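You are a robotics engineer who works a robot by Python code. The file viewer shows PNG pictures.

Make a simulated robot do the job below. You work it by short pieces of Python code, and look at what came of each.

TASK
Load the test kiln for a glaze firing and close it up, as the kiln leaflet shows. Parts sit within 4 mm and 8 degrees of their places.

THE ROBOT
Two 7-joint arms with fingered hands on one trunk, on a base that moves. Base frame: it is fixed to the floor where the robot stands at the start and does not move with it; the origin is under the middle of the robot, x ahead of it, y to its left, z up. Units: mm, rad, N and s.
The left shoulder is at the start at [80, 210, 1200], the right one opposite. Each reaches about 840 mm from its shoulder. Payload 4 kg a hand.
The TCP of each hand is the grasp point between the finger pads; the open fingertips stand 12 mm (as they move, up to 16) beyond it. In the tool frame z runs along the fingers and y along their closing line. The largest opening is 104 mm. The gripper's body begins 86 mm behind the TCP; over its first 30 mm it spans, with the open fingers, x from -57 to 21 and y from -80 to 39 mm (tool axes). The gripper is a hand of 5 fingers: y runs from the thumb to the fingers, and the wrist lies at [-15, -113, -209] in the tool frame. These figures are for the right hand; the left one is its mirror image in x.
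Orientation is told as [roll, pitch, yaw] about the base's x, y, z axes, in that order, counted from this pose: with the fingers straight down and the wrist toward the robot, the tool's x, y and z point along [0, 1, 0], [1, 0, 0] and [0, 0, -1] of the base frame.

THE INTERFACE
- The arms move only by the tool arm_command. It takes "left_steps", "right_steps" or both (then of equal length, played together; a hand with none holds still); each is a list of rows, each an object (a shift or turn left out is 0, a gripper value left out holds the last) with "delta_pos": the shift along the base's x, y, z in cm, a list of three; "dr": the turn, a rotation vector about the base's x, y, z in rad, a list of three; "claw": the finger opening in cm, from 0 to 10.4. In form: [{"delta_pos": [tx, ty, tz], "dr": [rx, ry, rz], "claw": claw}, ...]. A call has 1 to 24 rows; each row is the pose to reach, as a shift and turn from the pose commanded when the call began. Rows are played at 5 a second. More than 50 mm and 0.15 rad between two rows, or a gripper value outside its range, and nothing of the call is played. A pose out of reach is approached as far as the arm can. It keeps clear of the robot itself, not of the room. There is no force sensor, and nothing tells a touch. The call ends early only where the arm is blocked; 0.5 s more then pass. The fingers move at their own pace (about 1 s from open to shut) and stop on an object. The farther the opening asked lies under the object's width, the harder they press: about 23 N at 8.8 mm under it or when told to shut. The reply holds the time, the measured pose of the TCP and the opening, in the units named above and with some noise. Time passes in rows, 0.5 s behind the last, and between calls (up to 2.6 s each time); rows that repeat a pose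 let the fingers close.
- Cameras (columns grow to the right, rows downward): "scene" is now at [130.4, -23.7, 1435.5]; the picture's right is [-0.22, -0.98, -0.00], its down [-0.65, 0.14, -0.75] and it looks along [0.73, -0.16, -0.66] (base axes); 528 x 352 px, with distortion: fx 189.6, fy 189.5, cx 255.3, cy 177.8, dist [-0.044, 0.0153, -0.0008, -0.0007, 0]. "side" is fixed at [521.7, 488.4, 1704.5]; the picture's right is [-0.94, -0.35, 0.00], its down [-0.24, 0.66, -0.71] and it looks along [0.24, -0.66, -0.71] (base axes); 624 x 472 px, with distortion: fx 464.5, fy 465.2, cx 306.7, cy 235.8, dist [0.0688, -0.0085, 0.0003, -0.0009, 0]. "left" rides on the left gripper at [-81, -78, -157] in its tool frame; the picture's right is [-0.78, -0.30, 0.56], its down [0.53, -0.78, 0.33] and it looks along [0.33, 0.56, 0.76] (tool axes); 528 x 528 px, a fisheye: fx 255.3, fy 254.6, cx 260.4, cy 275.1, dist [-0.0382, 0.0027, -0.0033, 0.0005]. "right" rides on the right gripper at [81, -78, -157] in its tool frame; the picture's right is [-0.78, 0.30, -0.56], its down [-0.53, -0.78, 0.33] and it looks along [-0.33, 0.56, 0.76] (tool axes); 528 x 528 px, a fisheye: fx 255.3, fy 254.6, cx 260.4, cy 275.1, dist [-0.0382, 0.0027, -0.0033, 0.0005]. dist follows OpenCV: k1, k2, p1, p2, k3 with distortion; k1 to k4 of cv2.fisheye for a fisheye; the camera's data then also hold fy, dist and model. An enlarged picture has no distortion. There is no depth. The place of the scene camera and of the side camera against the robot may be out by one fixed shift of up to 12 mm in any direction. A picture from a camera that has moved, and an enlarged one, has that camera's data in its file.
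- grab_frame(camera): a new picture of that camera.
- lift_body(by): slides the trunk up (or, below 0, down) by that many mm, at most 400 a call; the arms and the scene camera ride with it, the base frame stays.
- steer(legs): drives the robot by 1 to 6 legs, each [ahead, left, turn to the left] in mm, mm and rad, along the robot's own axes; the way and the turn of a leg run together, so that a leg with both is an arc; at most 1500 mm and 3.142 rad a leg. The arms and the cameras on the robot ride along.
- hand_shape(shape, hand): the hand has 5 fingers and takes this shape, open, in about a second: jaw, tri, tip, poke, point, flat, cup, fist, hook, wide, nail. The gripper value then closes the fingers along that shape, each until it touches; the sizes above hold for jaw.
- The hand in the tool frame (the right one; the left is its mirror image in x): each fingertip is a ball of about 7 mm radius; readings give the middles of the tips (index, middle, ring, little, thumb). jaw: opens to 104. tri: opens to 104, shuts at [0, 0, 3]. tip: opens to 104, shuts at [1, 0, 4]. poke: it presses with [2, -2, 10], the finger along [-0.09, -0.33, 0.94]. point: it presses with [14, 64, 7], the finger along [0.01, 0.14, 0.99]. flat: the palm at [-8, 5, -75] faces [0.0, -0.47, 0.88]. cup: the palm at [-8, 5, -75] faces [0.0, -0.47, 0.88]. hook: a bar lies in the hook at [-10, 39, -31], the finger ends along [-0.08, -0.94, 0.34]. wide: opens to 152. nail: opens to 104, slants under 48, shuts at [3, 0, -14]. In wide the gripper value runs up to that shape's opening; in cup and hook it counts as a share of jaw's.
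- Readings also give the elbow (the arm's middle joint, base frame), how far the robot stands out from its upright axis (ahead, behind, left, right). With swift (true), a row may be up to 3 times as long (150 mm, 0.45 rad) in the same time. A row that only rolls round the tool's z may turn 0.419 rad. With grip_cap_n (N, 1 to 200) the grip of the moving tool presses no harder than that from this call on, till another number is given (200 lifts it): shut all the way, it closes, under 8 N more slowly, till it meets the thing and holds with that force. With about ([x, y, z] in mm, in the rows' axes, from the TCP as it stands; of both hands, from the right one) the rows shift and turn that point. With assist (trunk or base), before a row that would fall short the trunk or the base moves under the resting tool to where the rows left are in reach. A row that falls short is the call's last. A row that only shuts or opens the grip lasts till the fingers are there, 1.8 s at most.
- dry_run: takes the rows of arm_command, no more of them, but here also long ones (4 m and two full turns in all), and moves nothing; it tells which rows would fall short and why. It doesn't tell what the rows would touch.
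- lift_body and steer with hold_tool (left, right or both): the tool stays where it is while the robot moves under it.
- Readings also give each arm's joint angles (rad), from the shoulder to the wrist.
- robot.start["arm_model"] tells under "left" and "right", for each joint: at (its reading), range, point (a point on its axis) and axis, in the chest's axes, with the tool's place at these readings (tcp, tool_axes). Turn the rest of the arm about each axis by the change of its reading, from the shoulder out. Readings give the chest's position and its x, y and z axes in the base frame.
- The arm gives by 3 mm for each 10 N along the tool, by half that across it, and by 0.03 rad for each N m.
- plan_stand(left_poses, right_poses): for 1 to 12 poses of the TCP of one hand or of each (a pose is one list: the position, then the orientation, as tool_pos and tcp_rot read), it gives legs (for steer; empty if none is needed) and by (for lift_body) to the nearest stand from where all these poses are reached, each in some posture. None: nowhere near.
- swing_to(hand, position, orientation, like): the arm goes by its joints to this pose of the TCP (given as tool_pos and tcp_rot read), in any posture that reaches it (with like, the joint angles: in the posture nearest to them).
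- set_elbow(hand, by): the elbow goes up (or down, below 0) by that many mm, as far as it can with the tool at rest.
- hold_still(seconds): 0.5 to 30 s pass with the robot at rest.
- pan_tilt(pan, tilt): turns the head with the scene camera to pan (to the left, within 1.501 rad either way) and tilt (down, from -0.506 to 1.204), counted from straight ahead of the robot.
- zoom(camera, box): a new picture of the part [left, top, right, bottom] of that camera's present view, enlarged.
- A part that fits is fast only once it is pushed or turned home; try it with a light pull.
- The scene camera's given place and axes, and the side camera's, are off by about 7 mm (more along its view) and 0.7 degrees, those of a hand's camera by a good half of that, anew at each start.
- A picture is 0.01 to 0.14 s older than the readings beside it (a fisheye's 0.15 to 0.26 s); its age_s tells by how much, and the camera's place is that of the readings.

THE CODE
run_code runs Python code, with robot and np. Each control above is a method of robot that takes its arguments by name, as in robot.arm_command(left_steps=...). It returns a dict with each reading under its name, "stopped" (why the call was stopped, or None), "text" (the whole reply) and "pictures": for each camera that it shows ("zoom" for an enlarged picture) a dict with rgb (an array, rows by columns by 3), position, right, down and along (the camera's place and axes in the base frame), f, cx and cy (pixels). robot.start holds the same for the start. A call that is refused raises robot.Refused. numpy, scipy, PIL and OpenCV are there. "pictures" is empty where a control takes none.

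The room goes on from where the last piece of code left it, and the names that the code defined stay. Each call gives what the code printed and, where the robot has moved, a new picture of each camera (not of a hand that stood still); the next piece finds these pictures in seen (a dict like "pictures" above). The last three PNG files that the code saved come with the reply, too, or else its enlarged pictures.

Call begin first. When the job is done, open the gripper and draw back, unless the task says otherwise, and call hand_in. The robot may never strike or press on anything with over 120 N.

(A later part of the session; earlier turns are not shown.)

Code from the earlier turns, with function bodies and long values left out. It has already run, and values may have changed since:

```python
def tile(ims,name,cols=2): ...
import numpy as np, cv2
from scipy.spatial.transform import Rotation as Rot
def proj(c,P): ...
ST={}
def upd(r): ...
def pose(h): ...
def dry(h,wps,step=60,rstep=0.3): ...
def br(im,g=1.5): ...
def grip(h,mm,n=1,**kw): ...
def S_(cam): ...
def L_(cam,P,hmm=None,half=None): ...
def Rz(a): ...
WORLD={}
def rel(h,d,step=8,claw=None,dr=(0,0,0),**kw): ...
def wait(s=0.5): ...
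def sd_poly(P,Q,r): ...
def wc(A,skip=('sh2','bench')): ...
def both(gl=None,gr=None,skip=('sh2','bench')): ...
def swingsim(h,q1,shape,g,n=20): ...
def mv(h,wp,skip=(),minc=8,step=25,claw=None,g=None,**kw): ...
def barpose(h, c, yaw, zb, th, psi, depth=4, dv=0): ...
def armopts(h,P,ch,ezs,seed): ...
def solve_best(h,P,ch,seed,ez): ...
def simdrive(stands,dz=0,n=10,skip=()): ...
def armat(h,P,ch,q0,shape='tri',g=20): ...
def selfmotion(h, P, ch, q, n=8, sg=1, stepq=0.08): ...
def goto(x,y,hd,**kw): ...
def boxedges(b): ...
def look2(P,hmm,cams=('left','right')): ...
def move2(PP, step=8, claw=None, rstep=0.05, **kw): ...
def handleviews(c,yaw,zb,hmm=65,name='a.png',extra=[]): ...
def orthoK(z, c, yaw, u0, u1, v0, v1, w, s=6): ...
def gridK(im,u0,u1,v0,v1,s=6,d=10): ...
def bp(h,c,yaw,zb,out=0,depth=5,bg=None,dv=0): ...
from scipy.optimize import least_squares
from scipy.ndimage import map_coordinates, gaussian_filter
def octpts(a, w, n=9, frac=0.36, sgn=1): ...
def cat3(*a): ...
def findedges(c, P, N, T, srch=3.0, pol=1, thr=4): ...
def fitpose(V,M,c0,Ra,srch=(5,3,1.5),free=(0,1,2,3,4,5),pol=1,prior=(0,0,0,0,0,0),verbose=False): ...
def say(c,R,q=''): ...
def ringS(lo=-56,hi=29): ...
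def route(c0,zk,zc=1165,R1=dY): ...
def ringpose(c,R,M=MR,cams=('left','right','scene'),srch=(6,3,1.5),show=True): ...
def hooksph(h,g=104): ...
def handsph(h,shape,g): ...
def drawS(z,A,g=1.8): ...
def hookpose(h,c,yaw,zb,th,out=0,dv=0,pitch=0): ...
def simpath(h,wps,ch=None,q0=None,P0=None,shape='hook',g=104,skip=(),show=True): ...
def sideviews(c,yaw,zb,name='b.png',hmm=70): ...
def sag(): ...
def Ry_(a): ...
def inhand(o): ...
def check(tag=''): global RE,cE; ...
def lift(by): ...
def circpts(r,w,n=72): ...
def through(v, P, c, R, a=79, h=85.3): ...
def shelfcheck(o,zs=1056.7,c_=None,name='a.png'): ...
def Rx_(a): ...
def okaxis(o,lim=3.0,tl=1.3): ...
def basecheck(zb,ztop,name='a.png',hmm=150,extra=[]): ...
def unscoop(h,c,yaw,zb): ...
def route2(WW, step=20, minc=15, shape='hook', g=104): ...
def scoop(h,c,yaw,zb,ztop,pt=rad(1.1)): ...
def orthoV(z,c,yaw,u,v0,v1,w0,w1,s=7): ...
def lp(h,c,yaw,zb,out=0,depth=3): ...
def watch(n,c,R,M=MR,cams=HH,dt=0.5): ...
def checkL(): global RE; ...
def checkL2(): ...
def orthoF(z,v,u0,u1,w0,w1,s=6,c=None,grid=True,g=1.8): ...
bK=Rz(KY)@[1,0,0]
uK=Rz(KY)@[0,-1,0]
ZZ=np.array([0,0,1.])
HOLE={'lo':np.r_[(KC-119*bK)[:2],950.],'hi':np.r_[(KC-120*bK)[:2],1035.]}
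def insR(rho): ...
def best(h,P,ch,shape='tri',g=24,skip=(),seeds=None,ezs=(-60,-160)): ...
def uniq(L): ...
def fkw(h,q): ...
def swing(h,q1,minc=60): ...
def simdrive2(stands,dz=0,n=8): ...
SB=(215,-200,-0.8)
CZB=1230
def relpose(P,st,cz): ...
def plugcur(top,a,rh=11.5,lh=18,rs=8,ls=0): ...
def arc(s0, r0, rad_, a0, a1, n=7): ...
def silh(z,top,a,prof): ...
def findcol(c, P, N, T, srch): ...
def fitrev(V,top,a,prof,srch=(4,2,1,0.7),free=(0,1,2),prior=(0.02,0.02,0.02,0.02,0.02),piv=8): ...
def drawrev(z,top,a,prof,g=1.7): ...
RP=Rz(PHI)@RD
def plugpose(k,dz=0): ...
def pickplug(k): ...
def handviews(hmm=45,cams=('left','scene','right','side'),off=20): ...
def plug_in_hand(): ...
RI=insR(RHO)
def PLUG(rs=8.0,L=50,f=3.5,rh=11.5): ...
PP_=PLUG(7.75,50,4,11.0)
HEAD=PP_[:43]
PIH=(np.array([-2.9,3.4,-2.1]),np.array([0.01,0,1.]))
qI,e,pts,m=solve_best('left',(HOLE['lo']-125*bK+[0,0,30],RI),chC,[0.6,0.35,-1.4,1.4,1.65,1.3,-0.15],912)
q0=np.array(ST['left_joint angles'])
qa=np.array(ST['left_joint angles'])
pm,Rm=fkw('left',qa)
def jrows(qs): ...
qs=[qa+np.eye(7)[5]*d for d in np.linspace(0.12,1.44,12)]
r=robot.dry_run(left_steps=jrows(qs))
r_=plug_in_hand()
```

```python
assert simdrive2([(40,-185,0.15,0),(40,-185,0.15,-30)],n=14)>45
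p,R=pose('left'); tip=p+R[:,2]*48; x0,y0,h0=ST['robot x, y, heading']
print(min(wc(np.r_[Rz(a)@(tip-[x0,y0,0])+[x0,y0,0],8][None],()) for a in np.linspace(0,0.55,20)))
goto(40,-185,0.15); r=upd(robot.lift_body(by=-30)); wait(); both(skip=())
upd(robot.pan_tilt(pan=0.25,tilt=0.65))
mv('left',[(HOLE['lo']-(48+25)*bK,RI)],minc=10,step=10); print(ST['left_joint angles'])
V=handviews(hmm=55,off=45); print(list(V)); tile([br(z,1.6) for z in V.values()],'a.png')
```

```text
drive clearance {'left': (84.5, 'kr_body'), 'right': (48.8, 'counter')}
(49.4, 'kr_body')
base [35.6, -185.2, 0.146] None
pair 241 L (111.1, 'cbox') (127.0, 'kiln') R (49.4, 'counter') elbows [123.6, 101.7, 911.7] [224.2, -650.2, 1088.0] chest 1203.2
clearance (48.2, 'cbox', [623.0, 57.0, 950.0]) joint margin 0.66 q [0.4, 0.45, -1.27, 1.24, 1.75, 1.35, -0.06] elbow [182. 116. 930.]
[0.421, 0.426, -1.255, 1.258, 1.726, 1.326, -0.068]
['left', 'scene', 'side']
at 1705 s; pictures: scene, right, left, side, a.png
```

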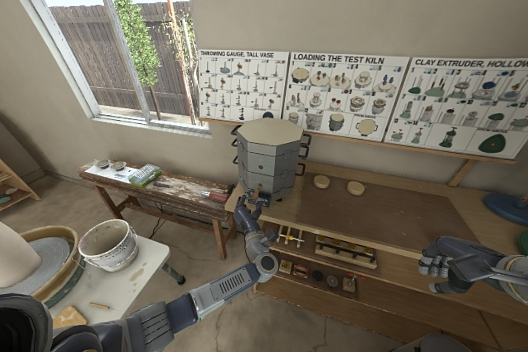

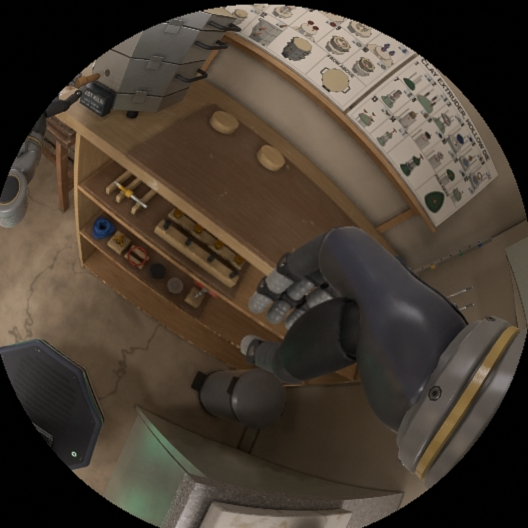

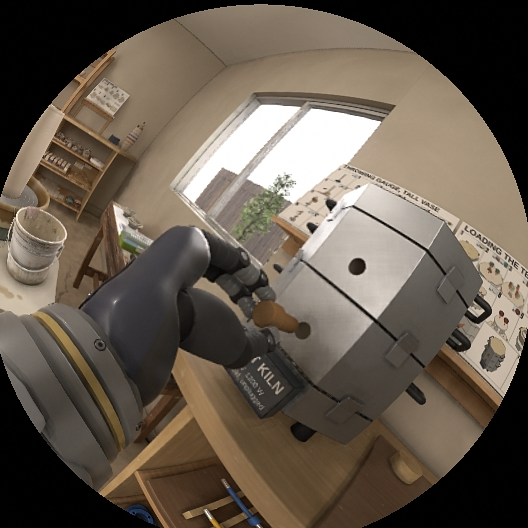

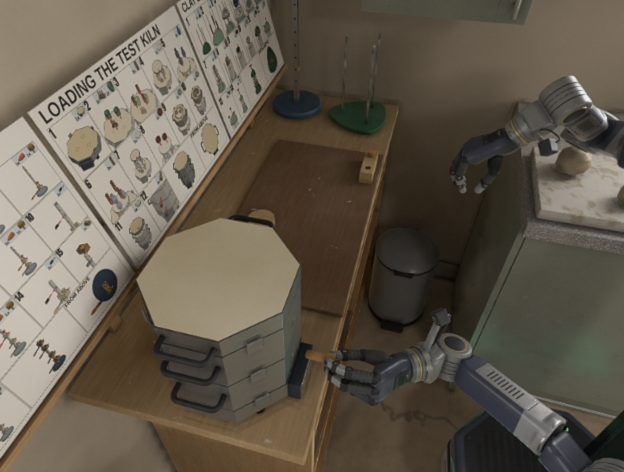

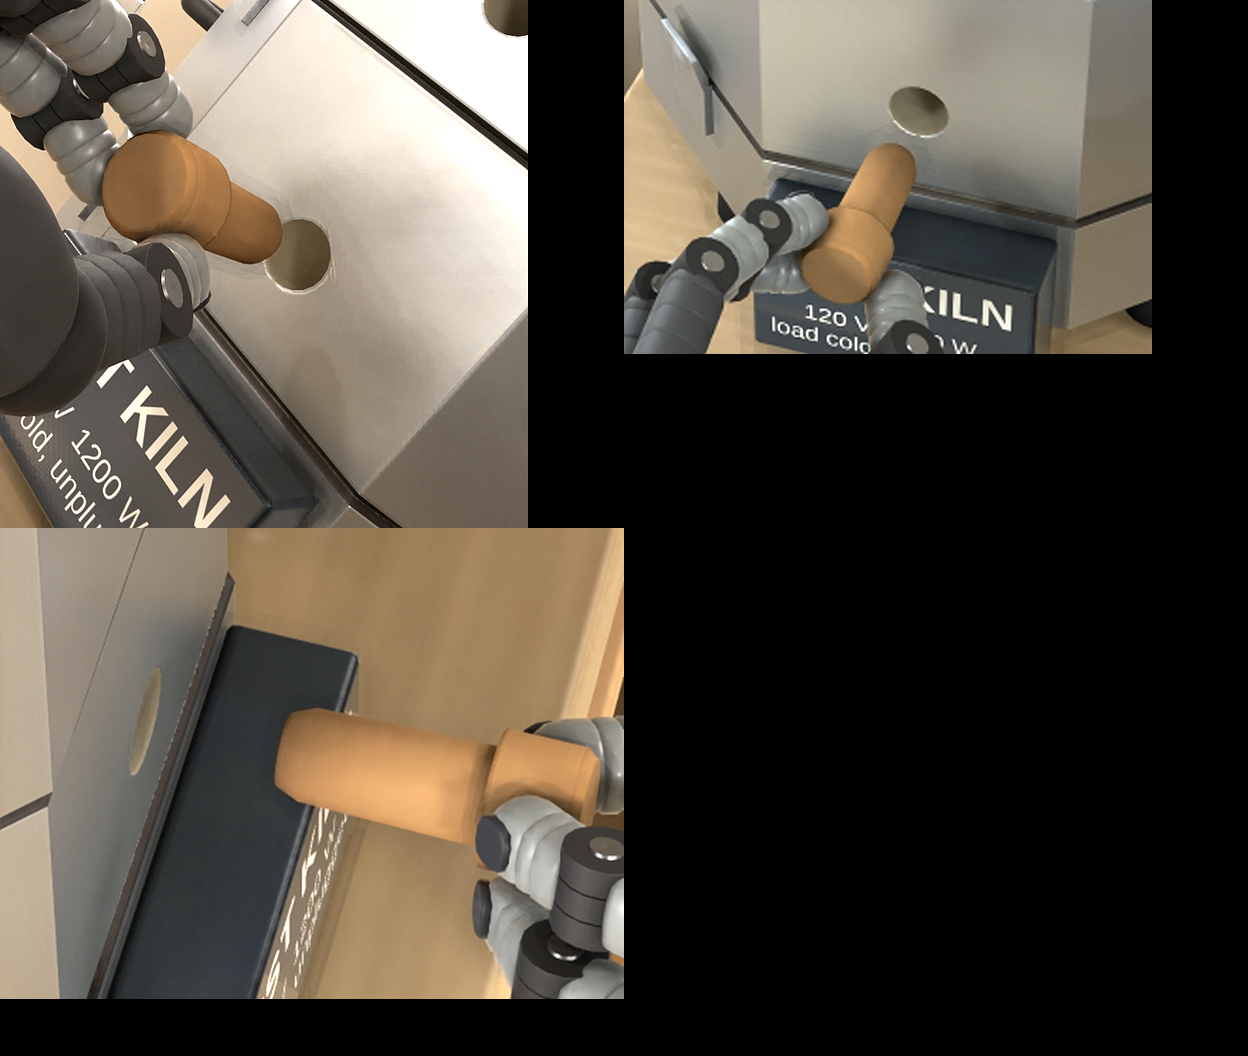

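```python
PP_=HEAD+[(s,8.05-(s-18)*0.016,0.016) for s in np.linspace(22,44,10)]+[(45,7.6,a) for a in np.radians([8,16,24])]+[(s,7.6-(s-45)*0.5,np.arctan(0.5)) for s in(46,47.5,49)]+[(50,5.1,a) for a in np.radians(np.linspace(30,85,10))]
def holepts(H,r=9.3,n=48):
    t=np.linspace(0,2*np.pi,n,endpoint=False); N=np.outer(np.cos(t),uK)+np.outer(np.sin(t),ZZ); return H+r*N,N,np.cross(bK,N)
def reghole(z,H,srch=(4,2,1),e0=None):
    z=dict(z); pos0=z['position'].copy(); d=H-pos0; d/=np.linalg.norm(d); e1=np.cross(d,ZZ); e1/=np.linalg.norm(e1); e2=np.cross(d,e1); M=holepts(H)
    if e0 is None:
        # coarse search first
        g=gaussian_filter(z['rgb'].astype(float),(1.2,1.2,0)); best_=(-1,0,0)
        for a in np.arange(-6,6.1,0.5):
            for b in np.arange(-6,6.1,0.5):
                sh=a*e1+b*e2; u1=proj(z,M[0]-sh+0.9*M[1]); u2=proj(z,M[0]-sh-1.2*M[1]); ix=lambda u:g[np.clip(u[:,1].round().astype(int),0,g.shape[0]-1),np.clip(u[:,0].round().astype(int),0,g.shape[1]-1)]
                sc=np.sqrt(np.linalg.norm(ix(u1)-ix(u2),axis=1)).mean()
                if sc>best_[0]: best_=(sc,a,b)
        e0=best_[1]*e1+best_[2]*e2
    z['position']=pos0+e0
    for sr in(1.5,1.0):
        o,n,ok,pm=findcol(z,*M,sr); pmx=np.median(np.linalg.norm(proj(z,M[0]+e1)-proj(z,M[0]),axis=1))
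        s=least_squares(lambda x:((proj(z,M[0][ok]-x[0]*e1-x[1]*e2)-o[ok])*n[ok]).sum(1)/pmx,[0,0],loss='cauchy',f_scale=0.25); z['position']=z['position']+s.x[0]*e1+s.x[1]*e2
    z['E']=z['position']-pos0; z['q']=(int((abs(s.fun)<0.5).sum()),int(ok.sum())); return z
def aim(H,cams=('left','scene','side'),hmm=48):
    p,R=pose('left'); P=(p+R[:,2]*15+H)/2+bK*3; VZ=[]
    for cam in cams:
        S_(cam); z=reghole(L_(cam,P,hmm),H); VZ.append(z); print(cam,z['E'].round(1),z['q'],end='; ')
    t0_,a0=p+R@PIH[0],R@PIH[1]
    t_,a_,q_=fitrev(VZ,t0_,a0,PP_,srch=(3.5,2,1.2,0.7),free=range(5)); tip=t_+50*a_; d=tip-H
    print('\n tip (u,up,ahead)',np.round([d@uK,d[2],d@bK],1),'axis lean deg (u,up)',np.degrees([a_@uK,a_[2]]).round(1),q_,'in hand',((t_-p)@R).round(1))
    ims=[]
    for z in VZ:
        im=drawrev(z,t_,a_,PP_,1.6)
        for u,v in proj(z,holepts(H)[0]): cv2.circle(im,(int(u*16),int(v*16)),16,(255,0,255),-1,cv2.LINE_AA,4)
        ims.append(im)
    tile(ims,'a.png',3); return t_,a_,VZ
t_,a_,VZ=aim(HOLE['lo'])
```

```text
left [ 0.8 -1.   1.2] (38, 40); scene [-0.1  0.1 -0. ] (48, 48); side [ 0.1 -0.4  0.3] (48, 48); 
 tip (u,up,ahead) [  0.3   1.5 -26.5] axis lean deg (u,up) [-0.4 -2.4] (132, 170) in hand [-5.   0.8 -2.3]
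at 1705 s; pictures: a.png
```

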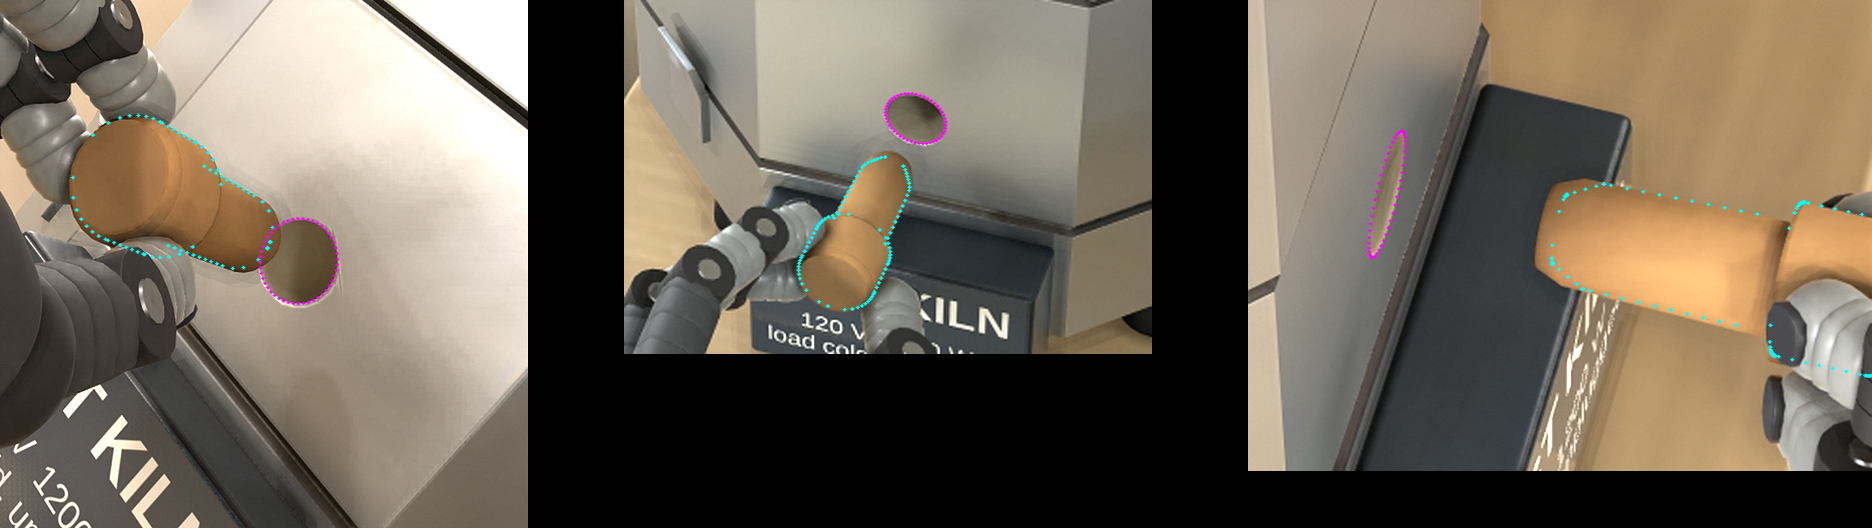

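```python
LP=52.2
PP_=HEAD+[(s,8.15-(s-18)*0.014,0.014) for s in np.linspace(22,46,10)]+[(47.2,7.75,a) for a in np.radians([8,16,24])]+[(s,7.75-(s-47.2)*0.5,np.arctan(0.5)) for s in(48,49.5,51)]+[(LP,5.25,a) for a in np.radians(np.linspace(30,85,10))]
def aim(H,cams=('left','scene','side'),hmm=48,reuse=False,prof=None):
    global PIH,LASTE
    p,R=pose('left'); P=(p+R[:,2]*15+H)/2+bK*3; VZ=[]
    for cam in cams:
        S_(cam); z=L_(cam,P,hmm)
        if reuse: z['E']=LASTE[cam]; z['position']=z['position']+z['E']; z['q']=''
        else: z=reghole(z,H); LASTE[cam]=z['E']
        VZ.append(z); print(cam,z['E'].round(1),z['q'],end='; ')
    t0_,a0=p+R@PIH[0],R@PIH[1]; pr=prof or [x for x in PP_ if (t0_+x[0]*a0-H)@bK<-0.5]
    t_,a_,q_=fitrev(VZ,t0_,a0,pr,srch=(3,2,1.2,0.7),free=range(5)); tip=t_+LP*a_; d=tip-H; PIH=((t_-p)@R,a_@R)
    print('\n tip (u,up,ahead)',np.round([d@uK,d[2],d@bK],1),'axis lean deg (u,up)',np.degrees([a_@uK,a_[2]]).round(1),q_,'in hand',PIH[0].round(1),'gap',ST['left_finger_gap'])
    ims=[]
    for z in VZ:
        im=drawrev(z,t_,a_,pr,1.6)
        for u,v in proj(z,holepts(H)[0]): cv2.circle(im,(int(u*16),int(v*16)),14,(255,0,255),-1,cv2.LINE_AA,4)
        ims.append(im)
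    tile(ims,'a.png',3); return t_,a_,VZ
LASTE={}; p,R=pose('left'); PIH=((t_-p)@R,a_@R)
def correct(t_,a_,H,ahead,step=3,gain=1.0):
    p,R=pose('left'); rv=np.cross(a_,bK)*gain; M=Rot.from_rotvec(rv).as_matrix(); tip=t_+LP*a_; newp=(H+ahead*bK)+M@(p-tip)
    rel('left',newp-p,step=step,dr=rv); wait()
t_,a_,VZ=aim(HOLE['lo']); correct(t_,a_,HOLE['lo'],-12)
t_,a_,VZ=aim(HOLE['lo']); correct(t_,a_,HOLE['lo'],-4,gain=0.7)
t_,a_,VZ=aim(HOLE['lo'],hmm=42,reuse=True)
```

```text
left [ 0.8 -1.   1.2] (38, 40); scene [-0.1  0.1 -0. ] (46, 48); side [ 0.1 -0.5  0.3] (48, 48); 
 tip (u,up,ahead) [  0.3   1.3 -24.1] axis lean deg (u,up) [-0.3 -2.4] (176, 208) in hand [-4.9  0.8 -2.1] gap 16.0
left [ 0.3 -0.2  1.1] (35, 35); scene [0.1 0.2 0.2] (36, 43); side [ 0.1 -0.4  0.2] (48, 48); 
 tip (u,up,ahead) [ -1.2  -0.4 -12. ] axis lean deg (u,up) [-1.6 -0.2] (179, 220) in hand [-3.   0.8 -3. ] gap 15.2
left [ 0.3 -0.2  1.1] ; scene [0.1 0.2 0.2] ; side [ 0.1 -0.4  0.2] ; 
 tip (u,up,ahead) [-0.7 -0.4 -4. ] axis lean deg (u,up) [-1.4  1.2] (167, 205) in hand [-3.5 -1.2 -3.2] gap 15.2
at 1708 s; pictures: scene, left, side, a.png
```

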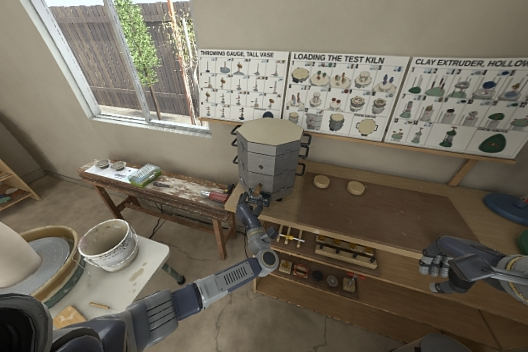

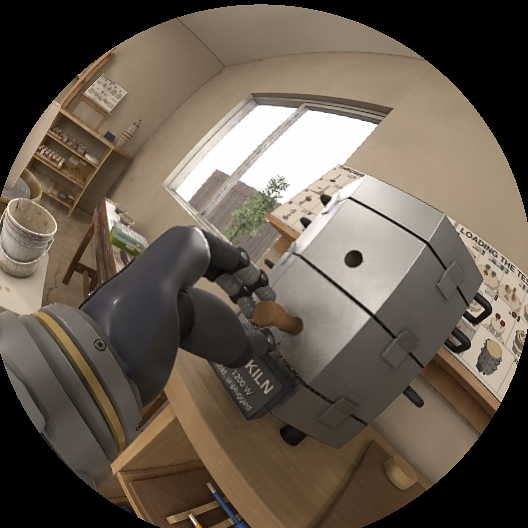

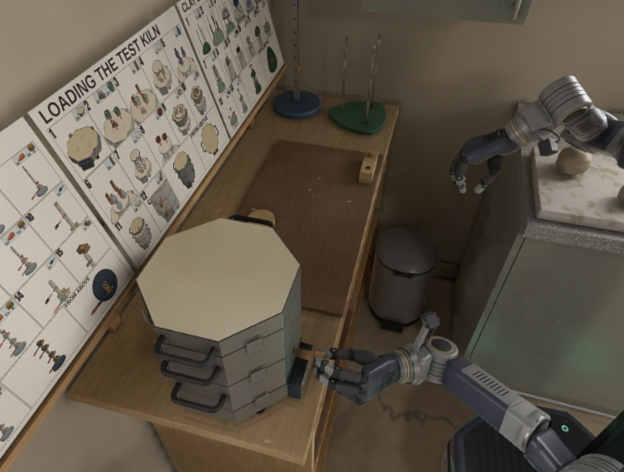

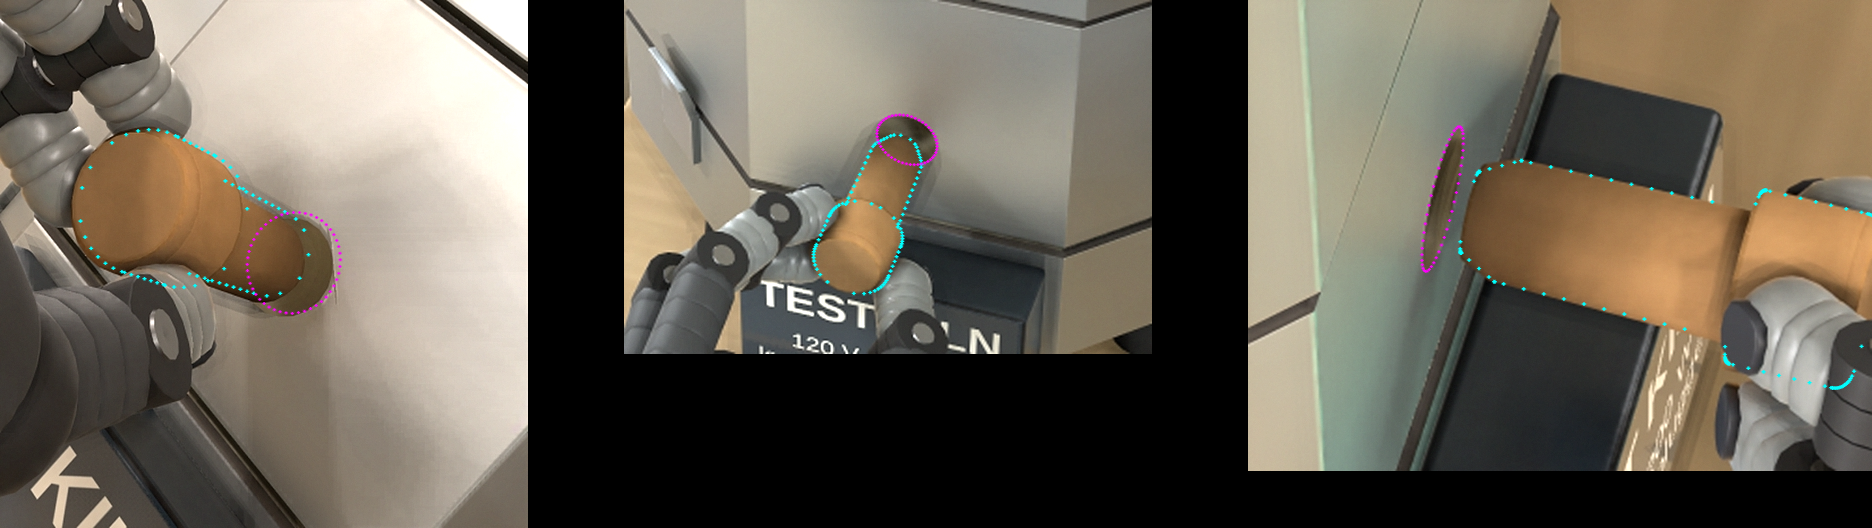

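```python
p0_=pose('left')[0]
rel('left',bK*19+uK*0.8+ZZ*0.3,step=2); wait(); print((pose('left')[0]-p0_)@np.c_[uK,ZZ,bK])
t_,a_,VZ=aim(HOLE['lo'],cams=('scene','side'),hmm=40,reuse=True)
d=(t_+LP*a_-HOLE['lo'])@bK; assert abs(d-15)<2.5
rel('left',bK*(33-d),step=2); wait(); print((pose('left')[0]-p0_)@np.c_[uK,ZZ,bK])
t_,a_,VZ=aim(HOLE['lo'],cams=('scene','side'),hmm=40,reuse=True)
V=handviews(hmm=32,off=8); tile([br(z,1.7) for z in V.values()],'b.png',3)
```

```text
[ 2.4 -0.8 18.7]
scene [0.1 0.2 0.2] ; side [ 0.1 -0.4  0.2] ; 
 tip (u,up,ahead) [ 0.8 -0.3 14.9] axis lean deg (u,up) [-0.4  0. ] (100, 118) in hand [-4.8  1.2 -3. ] gap 15.2
[ 2.2  1.2 36. ]
scene [0.1 0.2 0.2] ; side [ 0.1 -0.4  0.2] ; 
 tip (u,up,ahead) [ 2.4 -1.3 33.6] axis lean deg (u,up) [ 1.8 -1.8] (74, 83) in hand [-3.4  1.1 -1.6] gap 15.2
at 1714 s; pictures: scene, left, side, a.png, b.png
```

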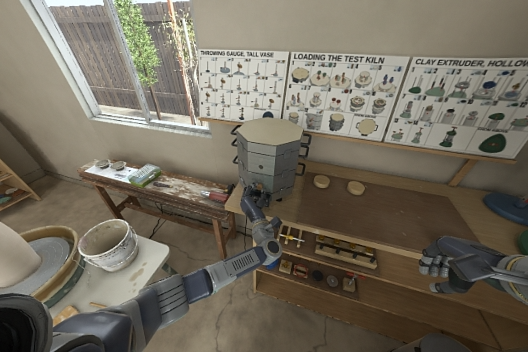

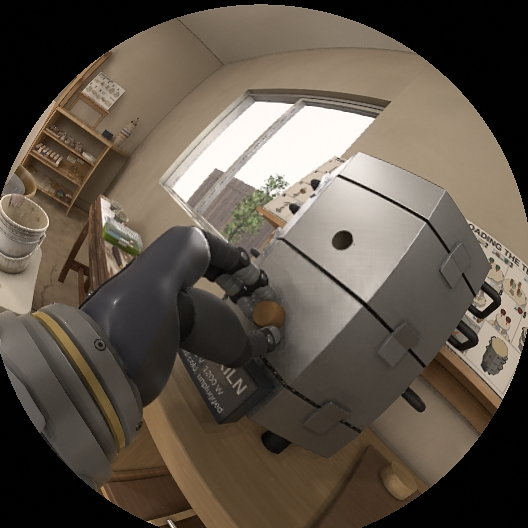

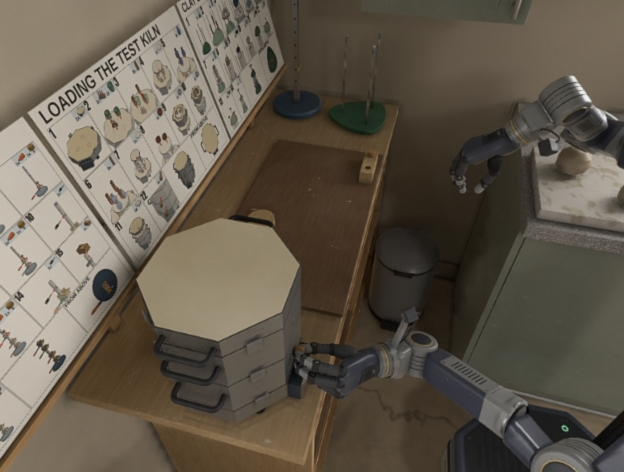

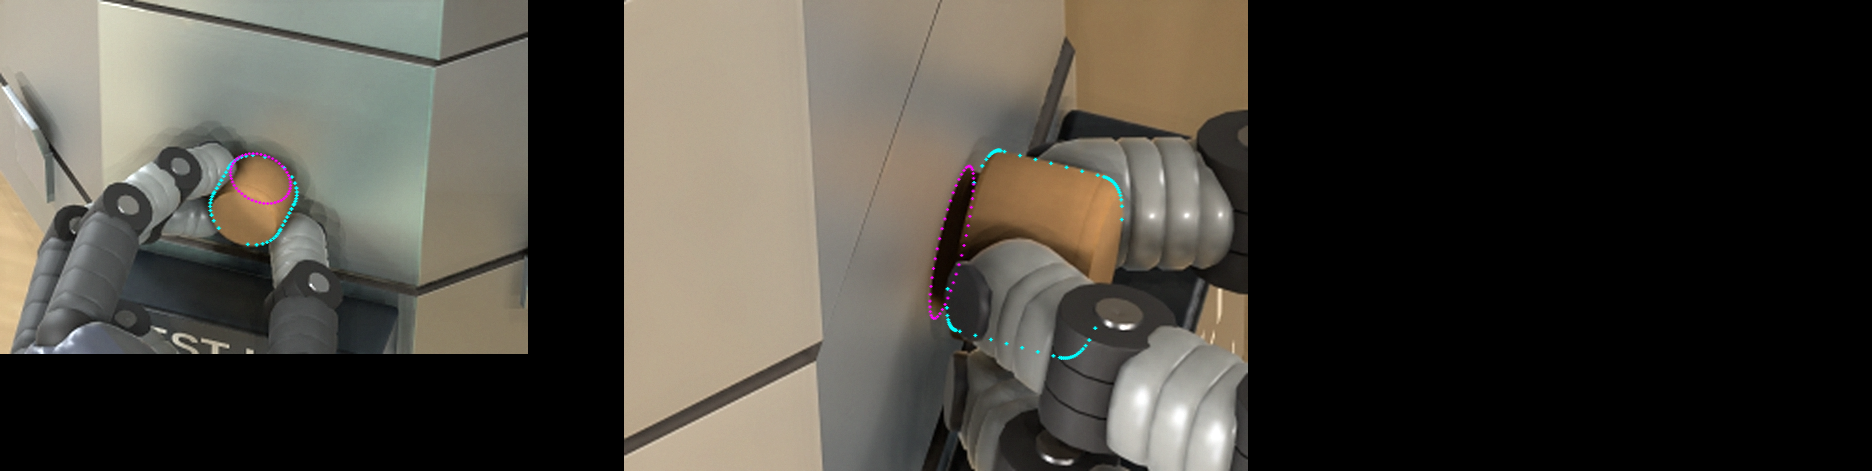

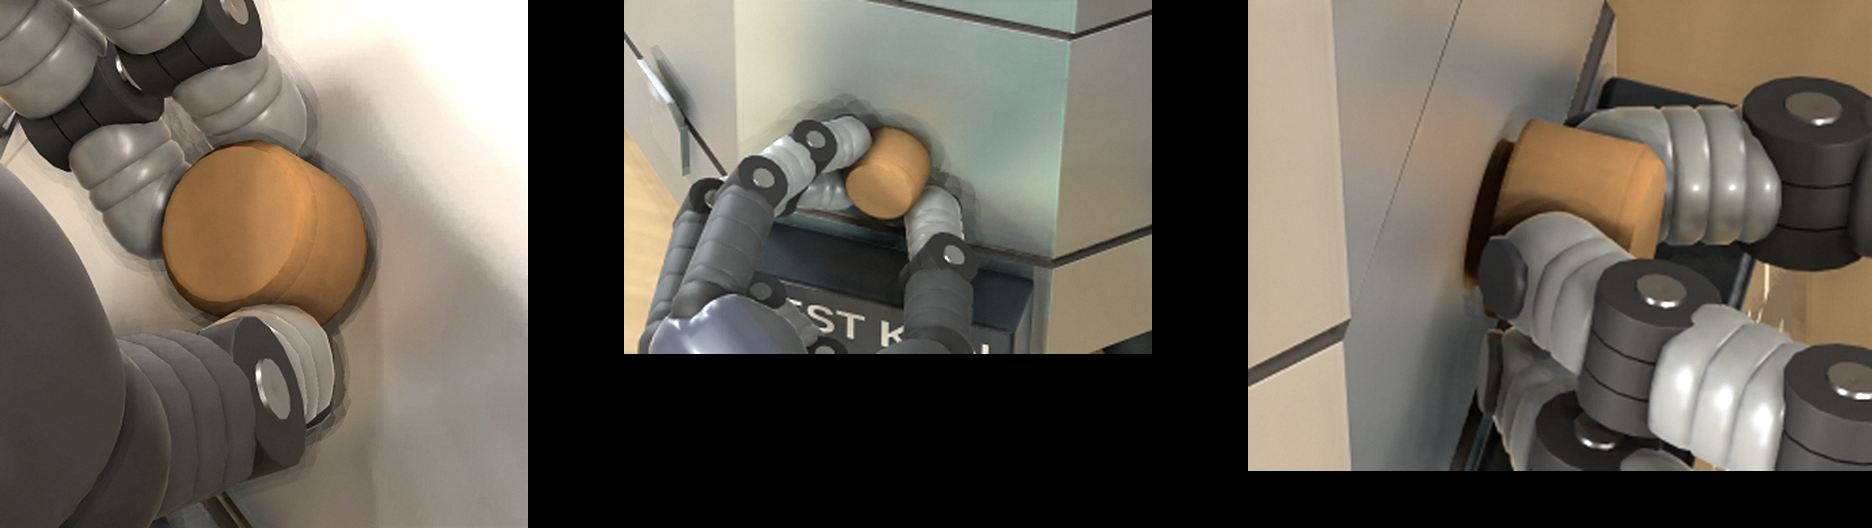

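```python
rel('left',bK*3.2-uK*0.8,step=1.1); wait(); print((pose('left')[0]-p0_)@np.c_[uK,ZZ,bK])
S_('side'); zs1=L_('side',HOLE['lo']-8*bK,28)
grip('left',32,n=3); wait()
rel('left',-bK*45,step=5); wait()
def seat(H,cams=('left','scene','side'),name='a.png',extra=[]):
    VZ=[]
    for cam in cams:
        S_(cam); z=L_(cam,H-8*bK,28)
        if cam!='left': z['position']=z['position']+LASTE[cam]
        VZ.append(z)
    t_,a_,q_=fitrev([z for z,c in zip(VZ,cams) if c!='left'],H-16*bK,bK,HEAD,srch=(3,2,1.2,0.7),free=range(5)); d=t_+16*a_-H
    print('shoulder (u,up,ahead)',np.round([d@uK,d[2],d@bK],1),'lean deg',np.degrees([a_@uK,a_[2]]).round(1),q_)
    tile([br(z,1.7) for z in VZ]+extra,name,2); return t_,a_
seat(HOLE['lo'],extra=[br(zs1,1.7)])
```

```text
[ 2.6  0.5 39.2]
shoulder (u,up,ahead) [ 0.   0.2 -0. ] lean deg [ 1.2 -0.6] (79, 106)
at 1720 s; pictures: scene, left, side, a.png
```

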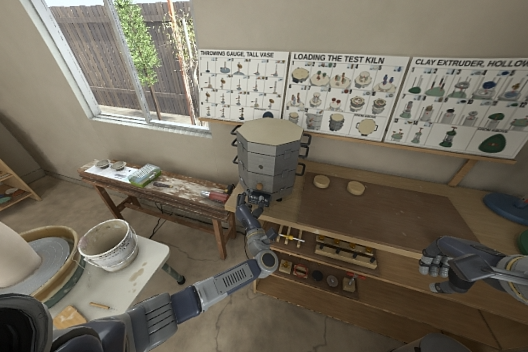

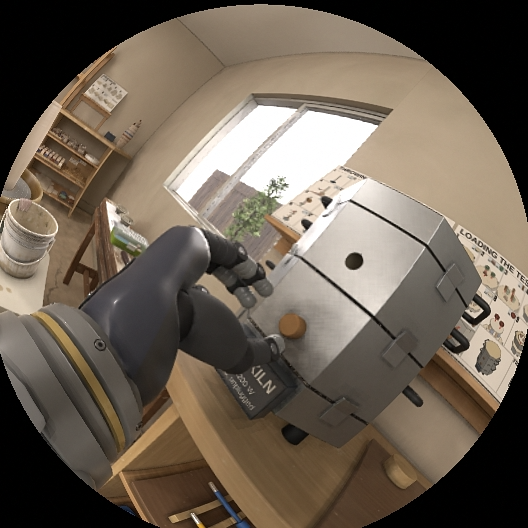

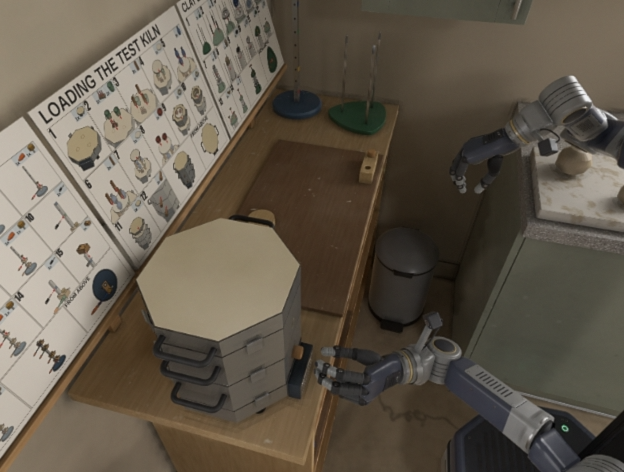

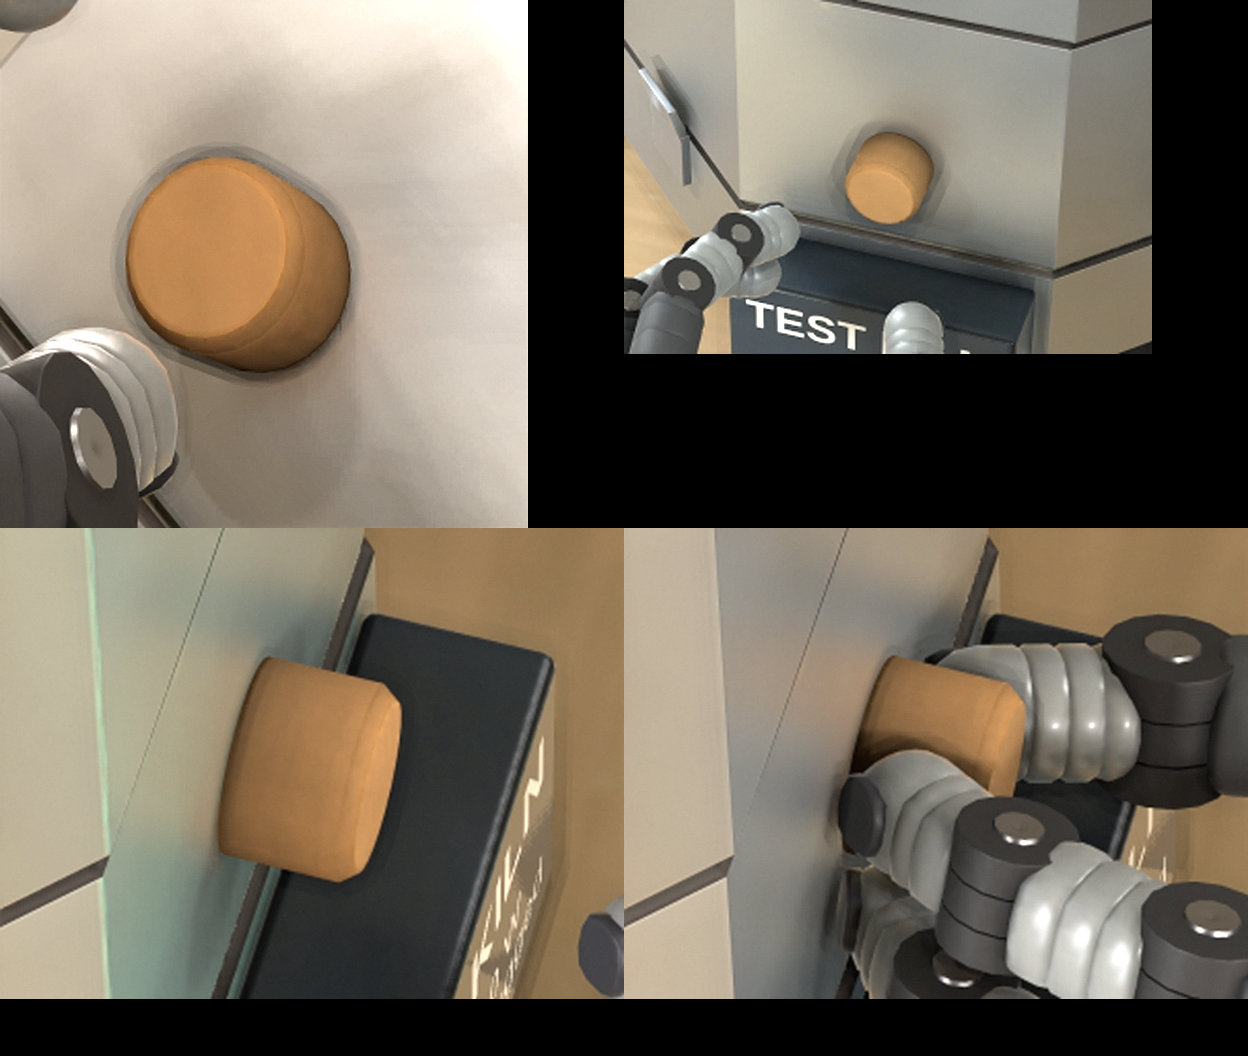

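```python
WORLD['pl_lo']=(sd_poly,np.array([HOLE['lo']-10*bK,HOLE['lo']]),12)
mv('left',[(HOLE['lo']-125*bK+[0,0,35],RI)],minc=10,step=12)
r=upd(robot.lift_body(by=30)); wait()
assert simdrive2([(40,-185,-0.4,0)],n=14)>45
goto(40,-185,-0.4); both(skip=())
qH=q0.copy(); qa=np.array(ST['left_joint angles'])
for f in(0.25,0.42,0.6,0.8,1.0): swing('left',qa+(qH-qa)*f)
both(skip=())
mv('left',[relpose((np.array([730,-650,1000.]),RP),SB,CZB)],minc=40,claw=34); print(ST['left_joint angles'])
assert simdrive2([(150,-192,-0.65,0),SB+(0,)])>45
goto(150,-192,-0.65); goto(*SB); both(skip=())
upd(robot.pan_tilt(pan=0.1,tilt=0.8))
```

```text
clearance (39.6, 'pl_lo', [628.0, 57.0, 951.0]) joint margin 0.67 q [0.66, 0.25, -1.37, 1.53, 1.6, 1.26, -0.23] elbow [120.  98. 909.]
drive clearance {'left': (79.1, 'kr_body'), 'right': (77.5, 'counter')}
base [41.8, -186.3, -0.4] None
pair 244 L (120.1, 'board') (231.0, 'kiln') R (77.6, 'counter') elbows [261.9, 15.3, 939.3] [-38.3, -682.2, 1119.3] chest 1228.2
left None [0.658, 0.611, -1.484, 1.501, 1.499, 0.675, 0.019] [ 608.6 -409.1 1080.6] [355.4, 39.2, 980.0]
left None [0.59, 0.761, -1.393, 1.463, 1.381, 0.175, 0.148] [ 578.1 -469.9 1064.8] [396.2, 35.7, 1009.7]
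left None [0.532, 0.963, -1.365, 1.424, 1.073, -0.302, 0.508] [ 574.  -480.6 1019.6] [436.4, 28.7, 1050.0]
left None [0.438, 1.094, -1.194, 1.374, 0.913, -0.916, 0.588] [ 612.2 -432.8  996. ] [461.4, 5.1, 1084.5]
left None [0.379, 1.323, -1.162, 1.333, 0.742, -1.449, 0.815] [ 658.9 -344.5 1039.5] [486.6, -11.5, 1146.0]
pair 247 L (147.8, 'kr_body') (242.0, 'v2') R (76.8, 'counter') elbows [486.6, -11.5, 1146.0] [-38.4, -677.5, 1117.9] chest 1228.4
clearance (126.9, 'board', [691.0, -400.0, 998.0]) joint margin 0.58 q [0.18, 1.32, -1.19, 0.99, 0.71, -1.27, 0.78] elbow [ 484.  -70. 1148.]
[0.178, 1.318, -1.173, 1.002, 0.689, -1.279, 0.771]
drive clearance {'left': (71.8, 'p2'), 'right': (78.8, 'counter')}
base [150.4, -190.5, -0.648] None
base [212.7, -199.2, -0.801] None
pair 246 L (73.8, 'p2') (260.0, 'l2') R (77.7, 'counter') elbows [662.7, -267.4, 1146.1] [-56.9, -623.2, 1120.8] chest 1229.3
at 1742 s; pictures: scene, right, left, side
```

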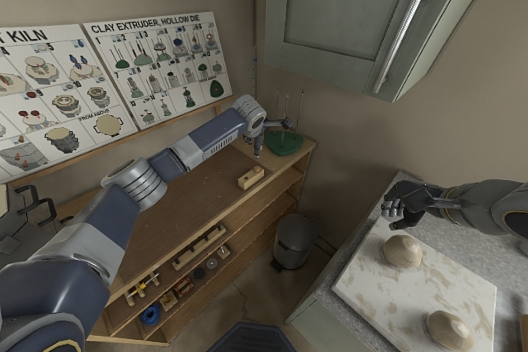

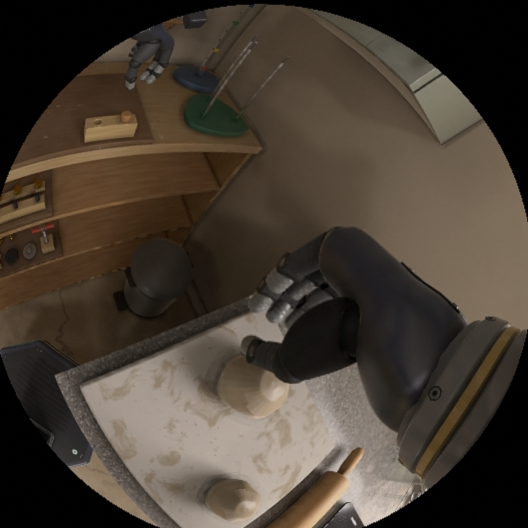

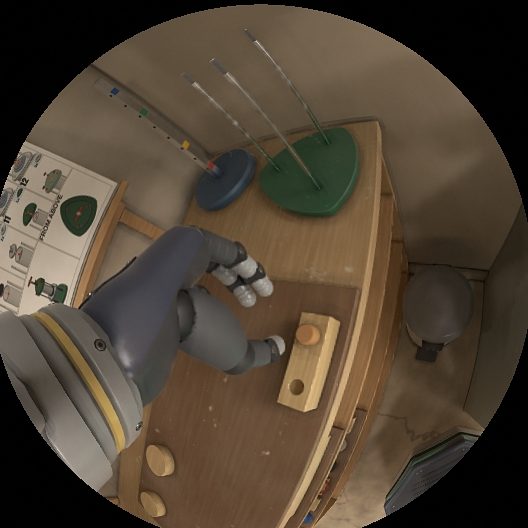

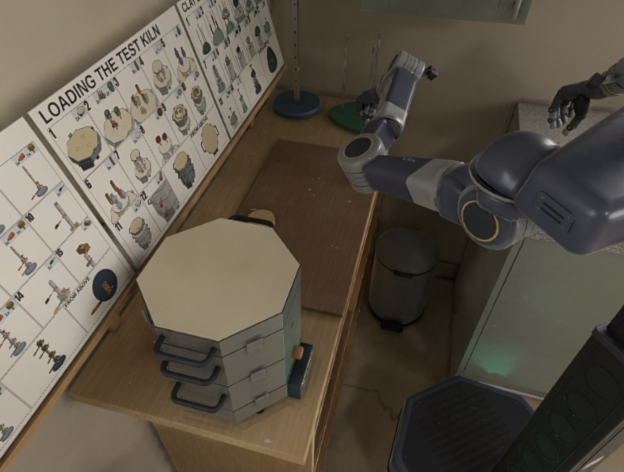

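```python
pickplug('p2')
```

```text
clearance (14.3, 'p2', [729.0, -652.0, 935.0]) joint margin 0.75 q [0.18, 1.21, -1.22, 0.96, 0.63, -1.15, 0.8] elbow [ 658. -262. 1117.]
p2 [ 732.1 -652.2  914.5] (28, 34)
errors {'left': [0.4, 0.1, 1.3]}
33.7 [[-9.3, 24.6, 4.5], [8.7, 23.8, 3.9], [24.6, -7.1, -54.6], [36.3, -8.6, -62.3], [-0.1, -24.8, 2.6]]
at 1746 s; pictures: scene, left, side, a.png
```

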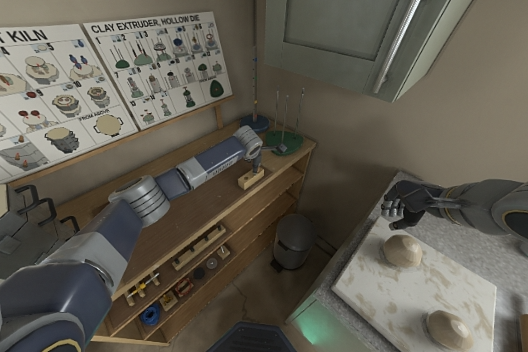

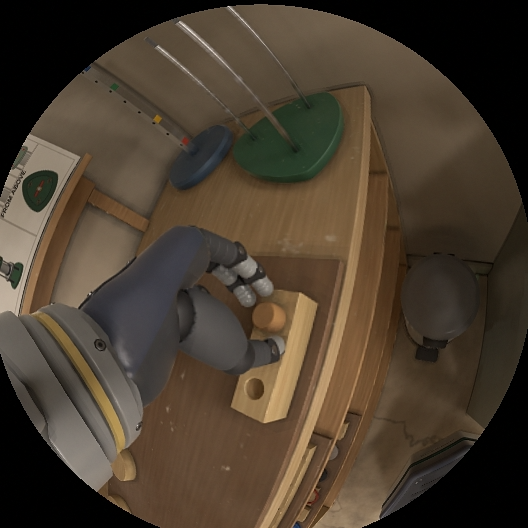

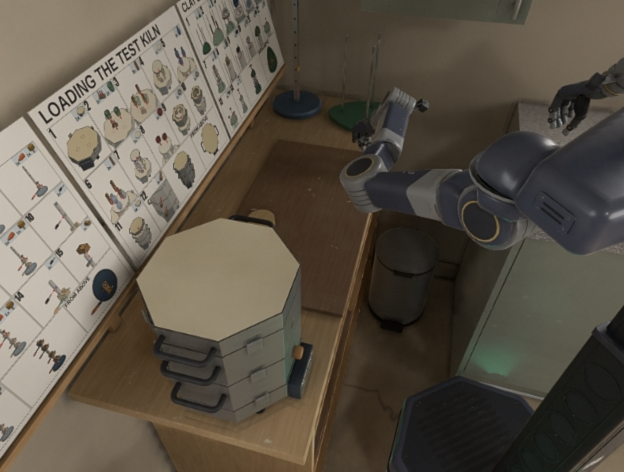

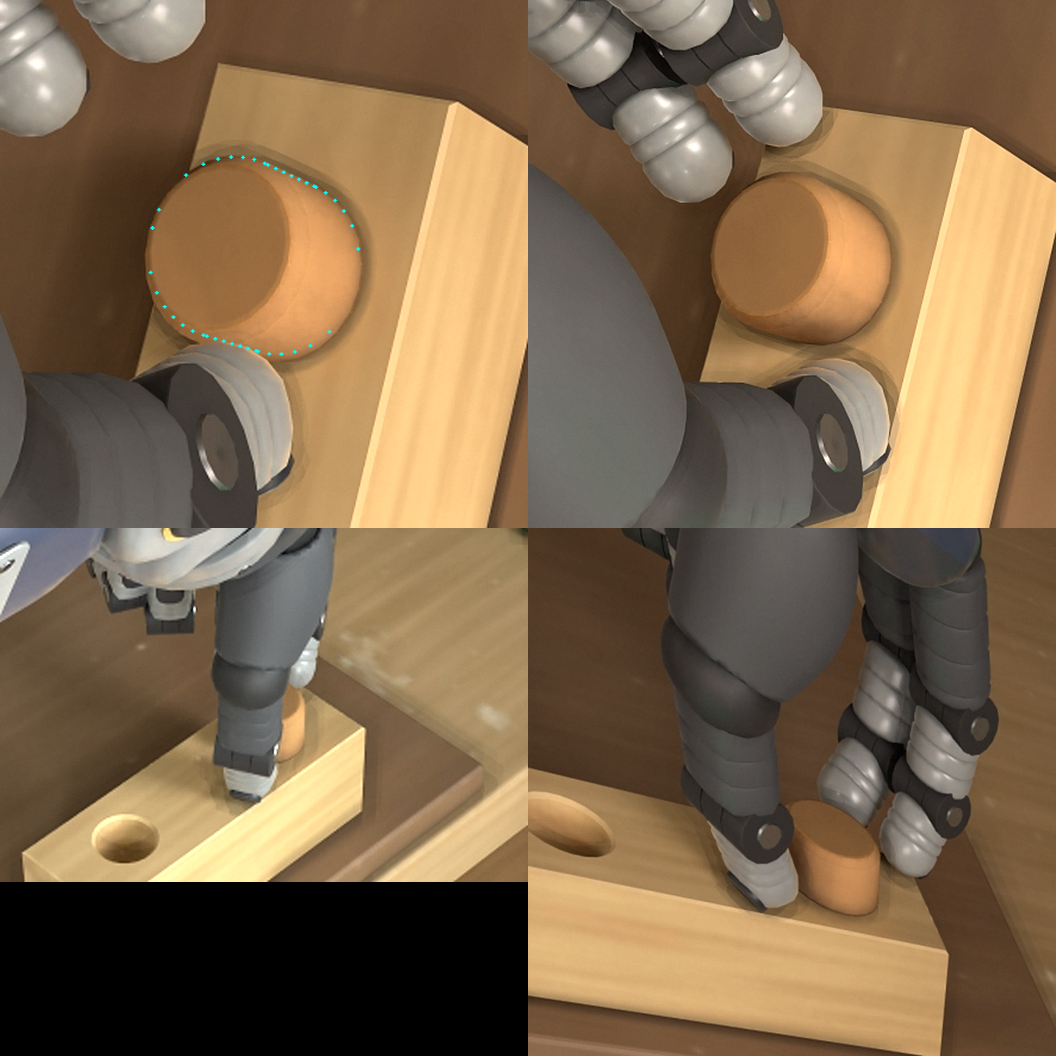

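```python
rel('left',-RP[:,1]*1.0-[0,0,1.0]); wait()
p0_=pose('left')[0]
grip('left',0,n=4,grip_cap_n=10); wait(); print(ST['left_finger_gap'],ST['left_fingertips'],pose('left')[0]-p0_)
rel('left',[0,0,12],step=3); rel('left',[0,0,48],step=6); wait(); print(ST['left_finger_gap'],ST['left_fingertips'])
V=handviews(hmm=38,cams=('left','scene'))
p,R=pose('left'); t_,a_,q_=fitrev(list(V.values()),p+R@[-2,2,-2.5],R[:,2],PP_,srch=(2.5,1.5,0.8),free=range(5)); PIH=((t_-p)@R,a_@R); print(PIH[0].round(1),PIH[1].round(3).tolist(),q_)
tile([drawrev(z,t_,a_,PP_) for z in V.values()],'a.png'); WORLD.pop('p2')
```

```text
14.4 [[-8.7, 13.4, 3.7], [9.6, 10.7, 2.9], [25.2, -7.3, -59.6], [36.5, -7.2, -66.2], [1.3, -17.5, 3.2]] [-0.3 -0.2  0.3]
12.2 [[-10.3, 13.7, 4.7], [9.6, 10.7, 2.9], [24.9, -4.9, -65.7], [37.1, -4.4, -70.6], [0.1, -16.7, 3.6]]
[-4.   1.5 -0.8] [0.047, -0.035, 0.998] (117, 134)
at 1752 s; pictures: scene, left, side, a.png
```

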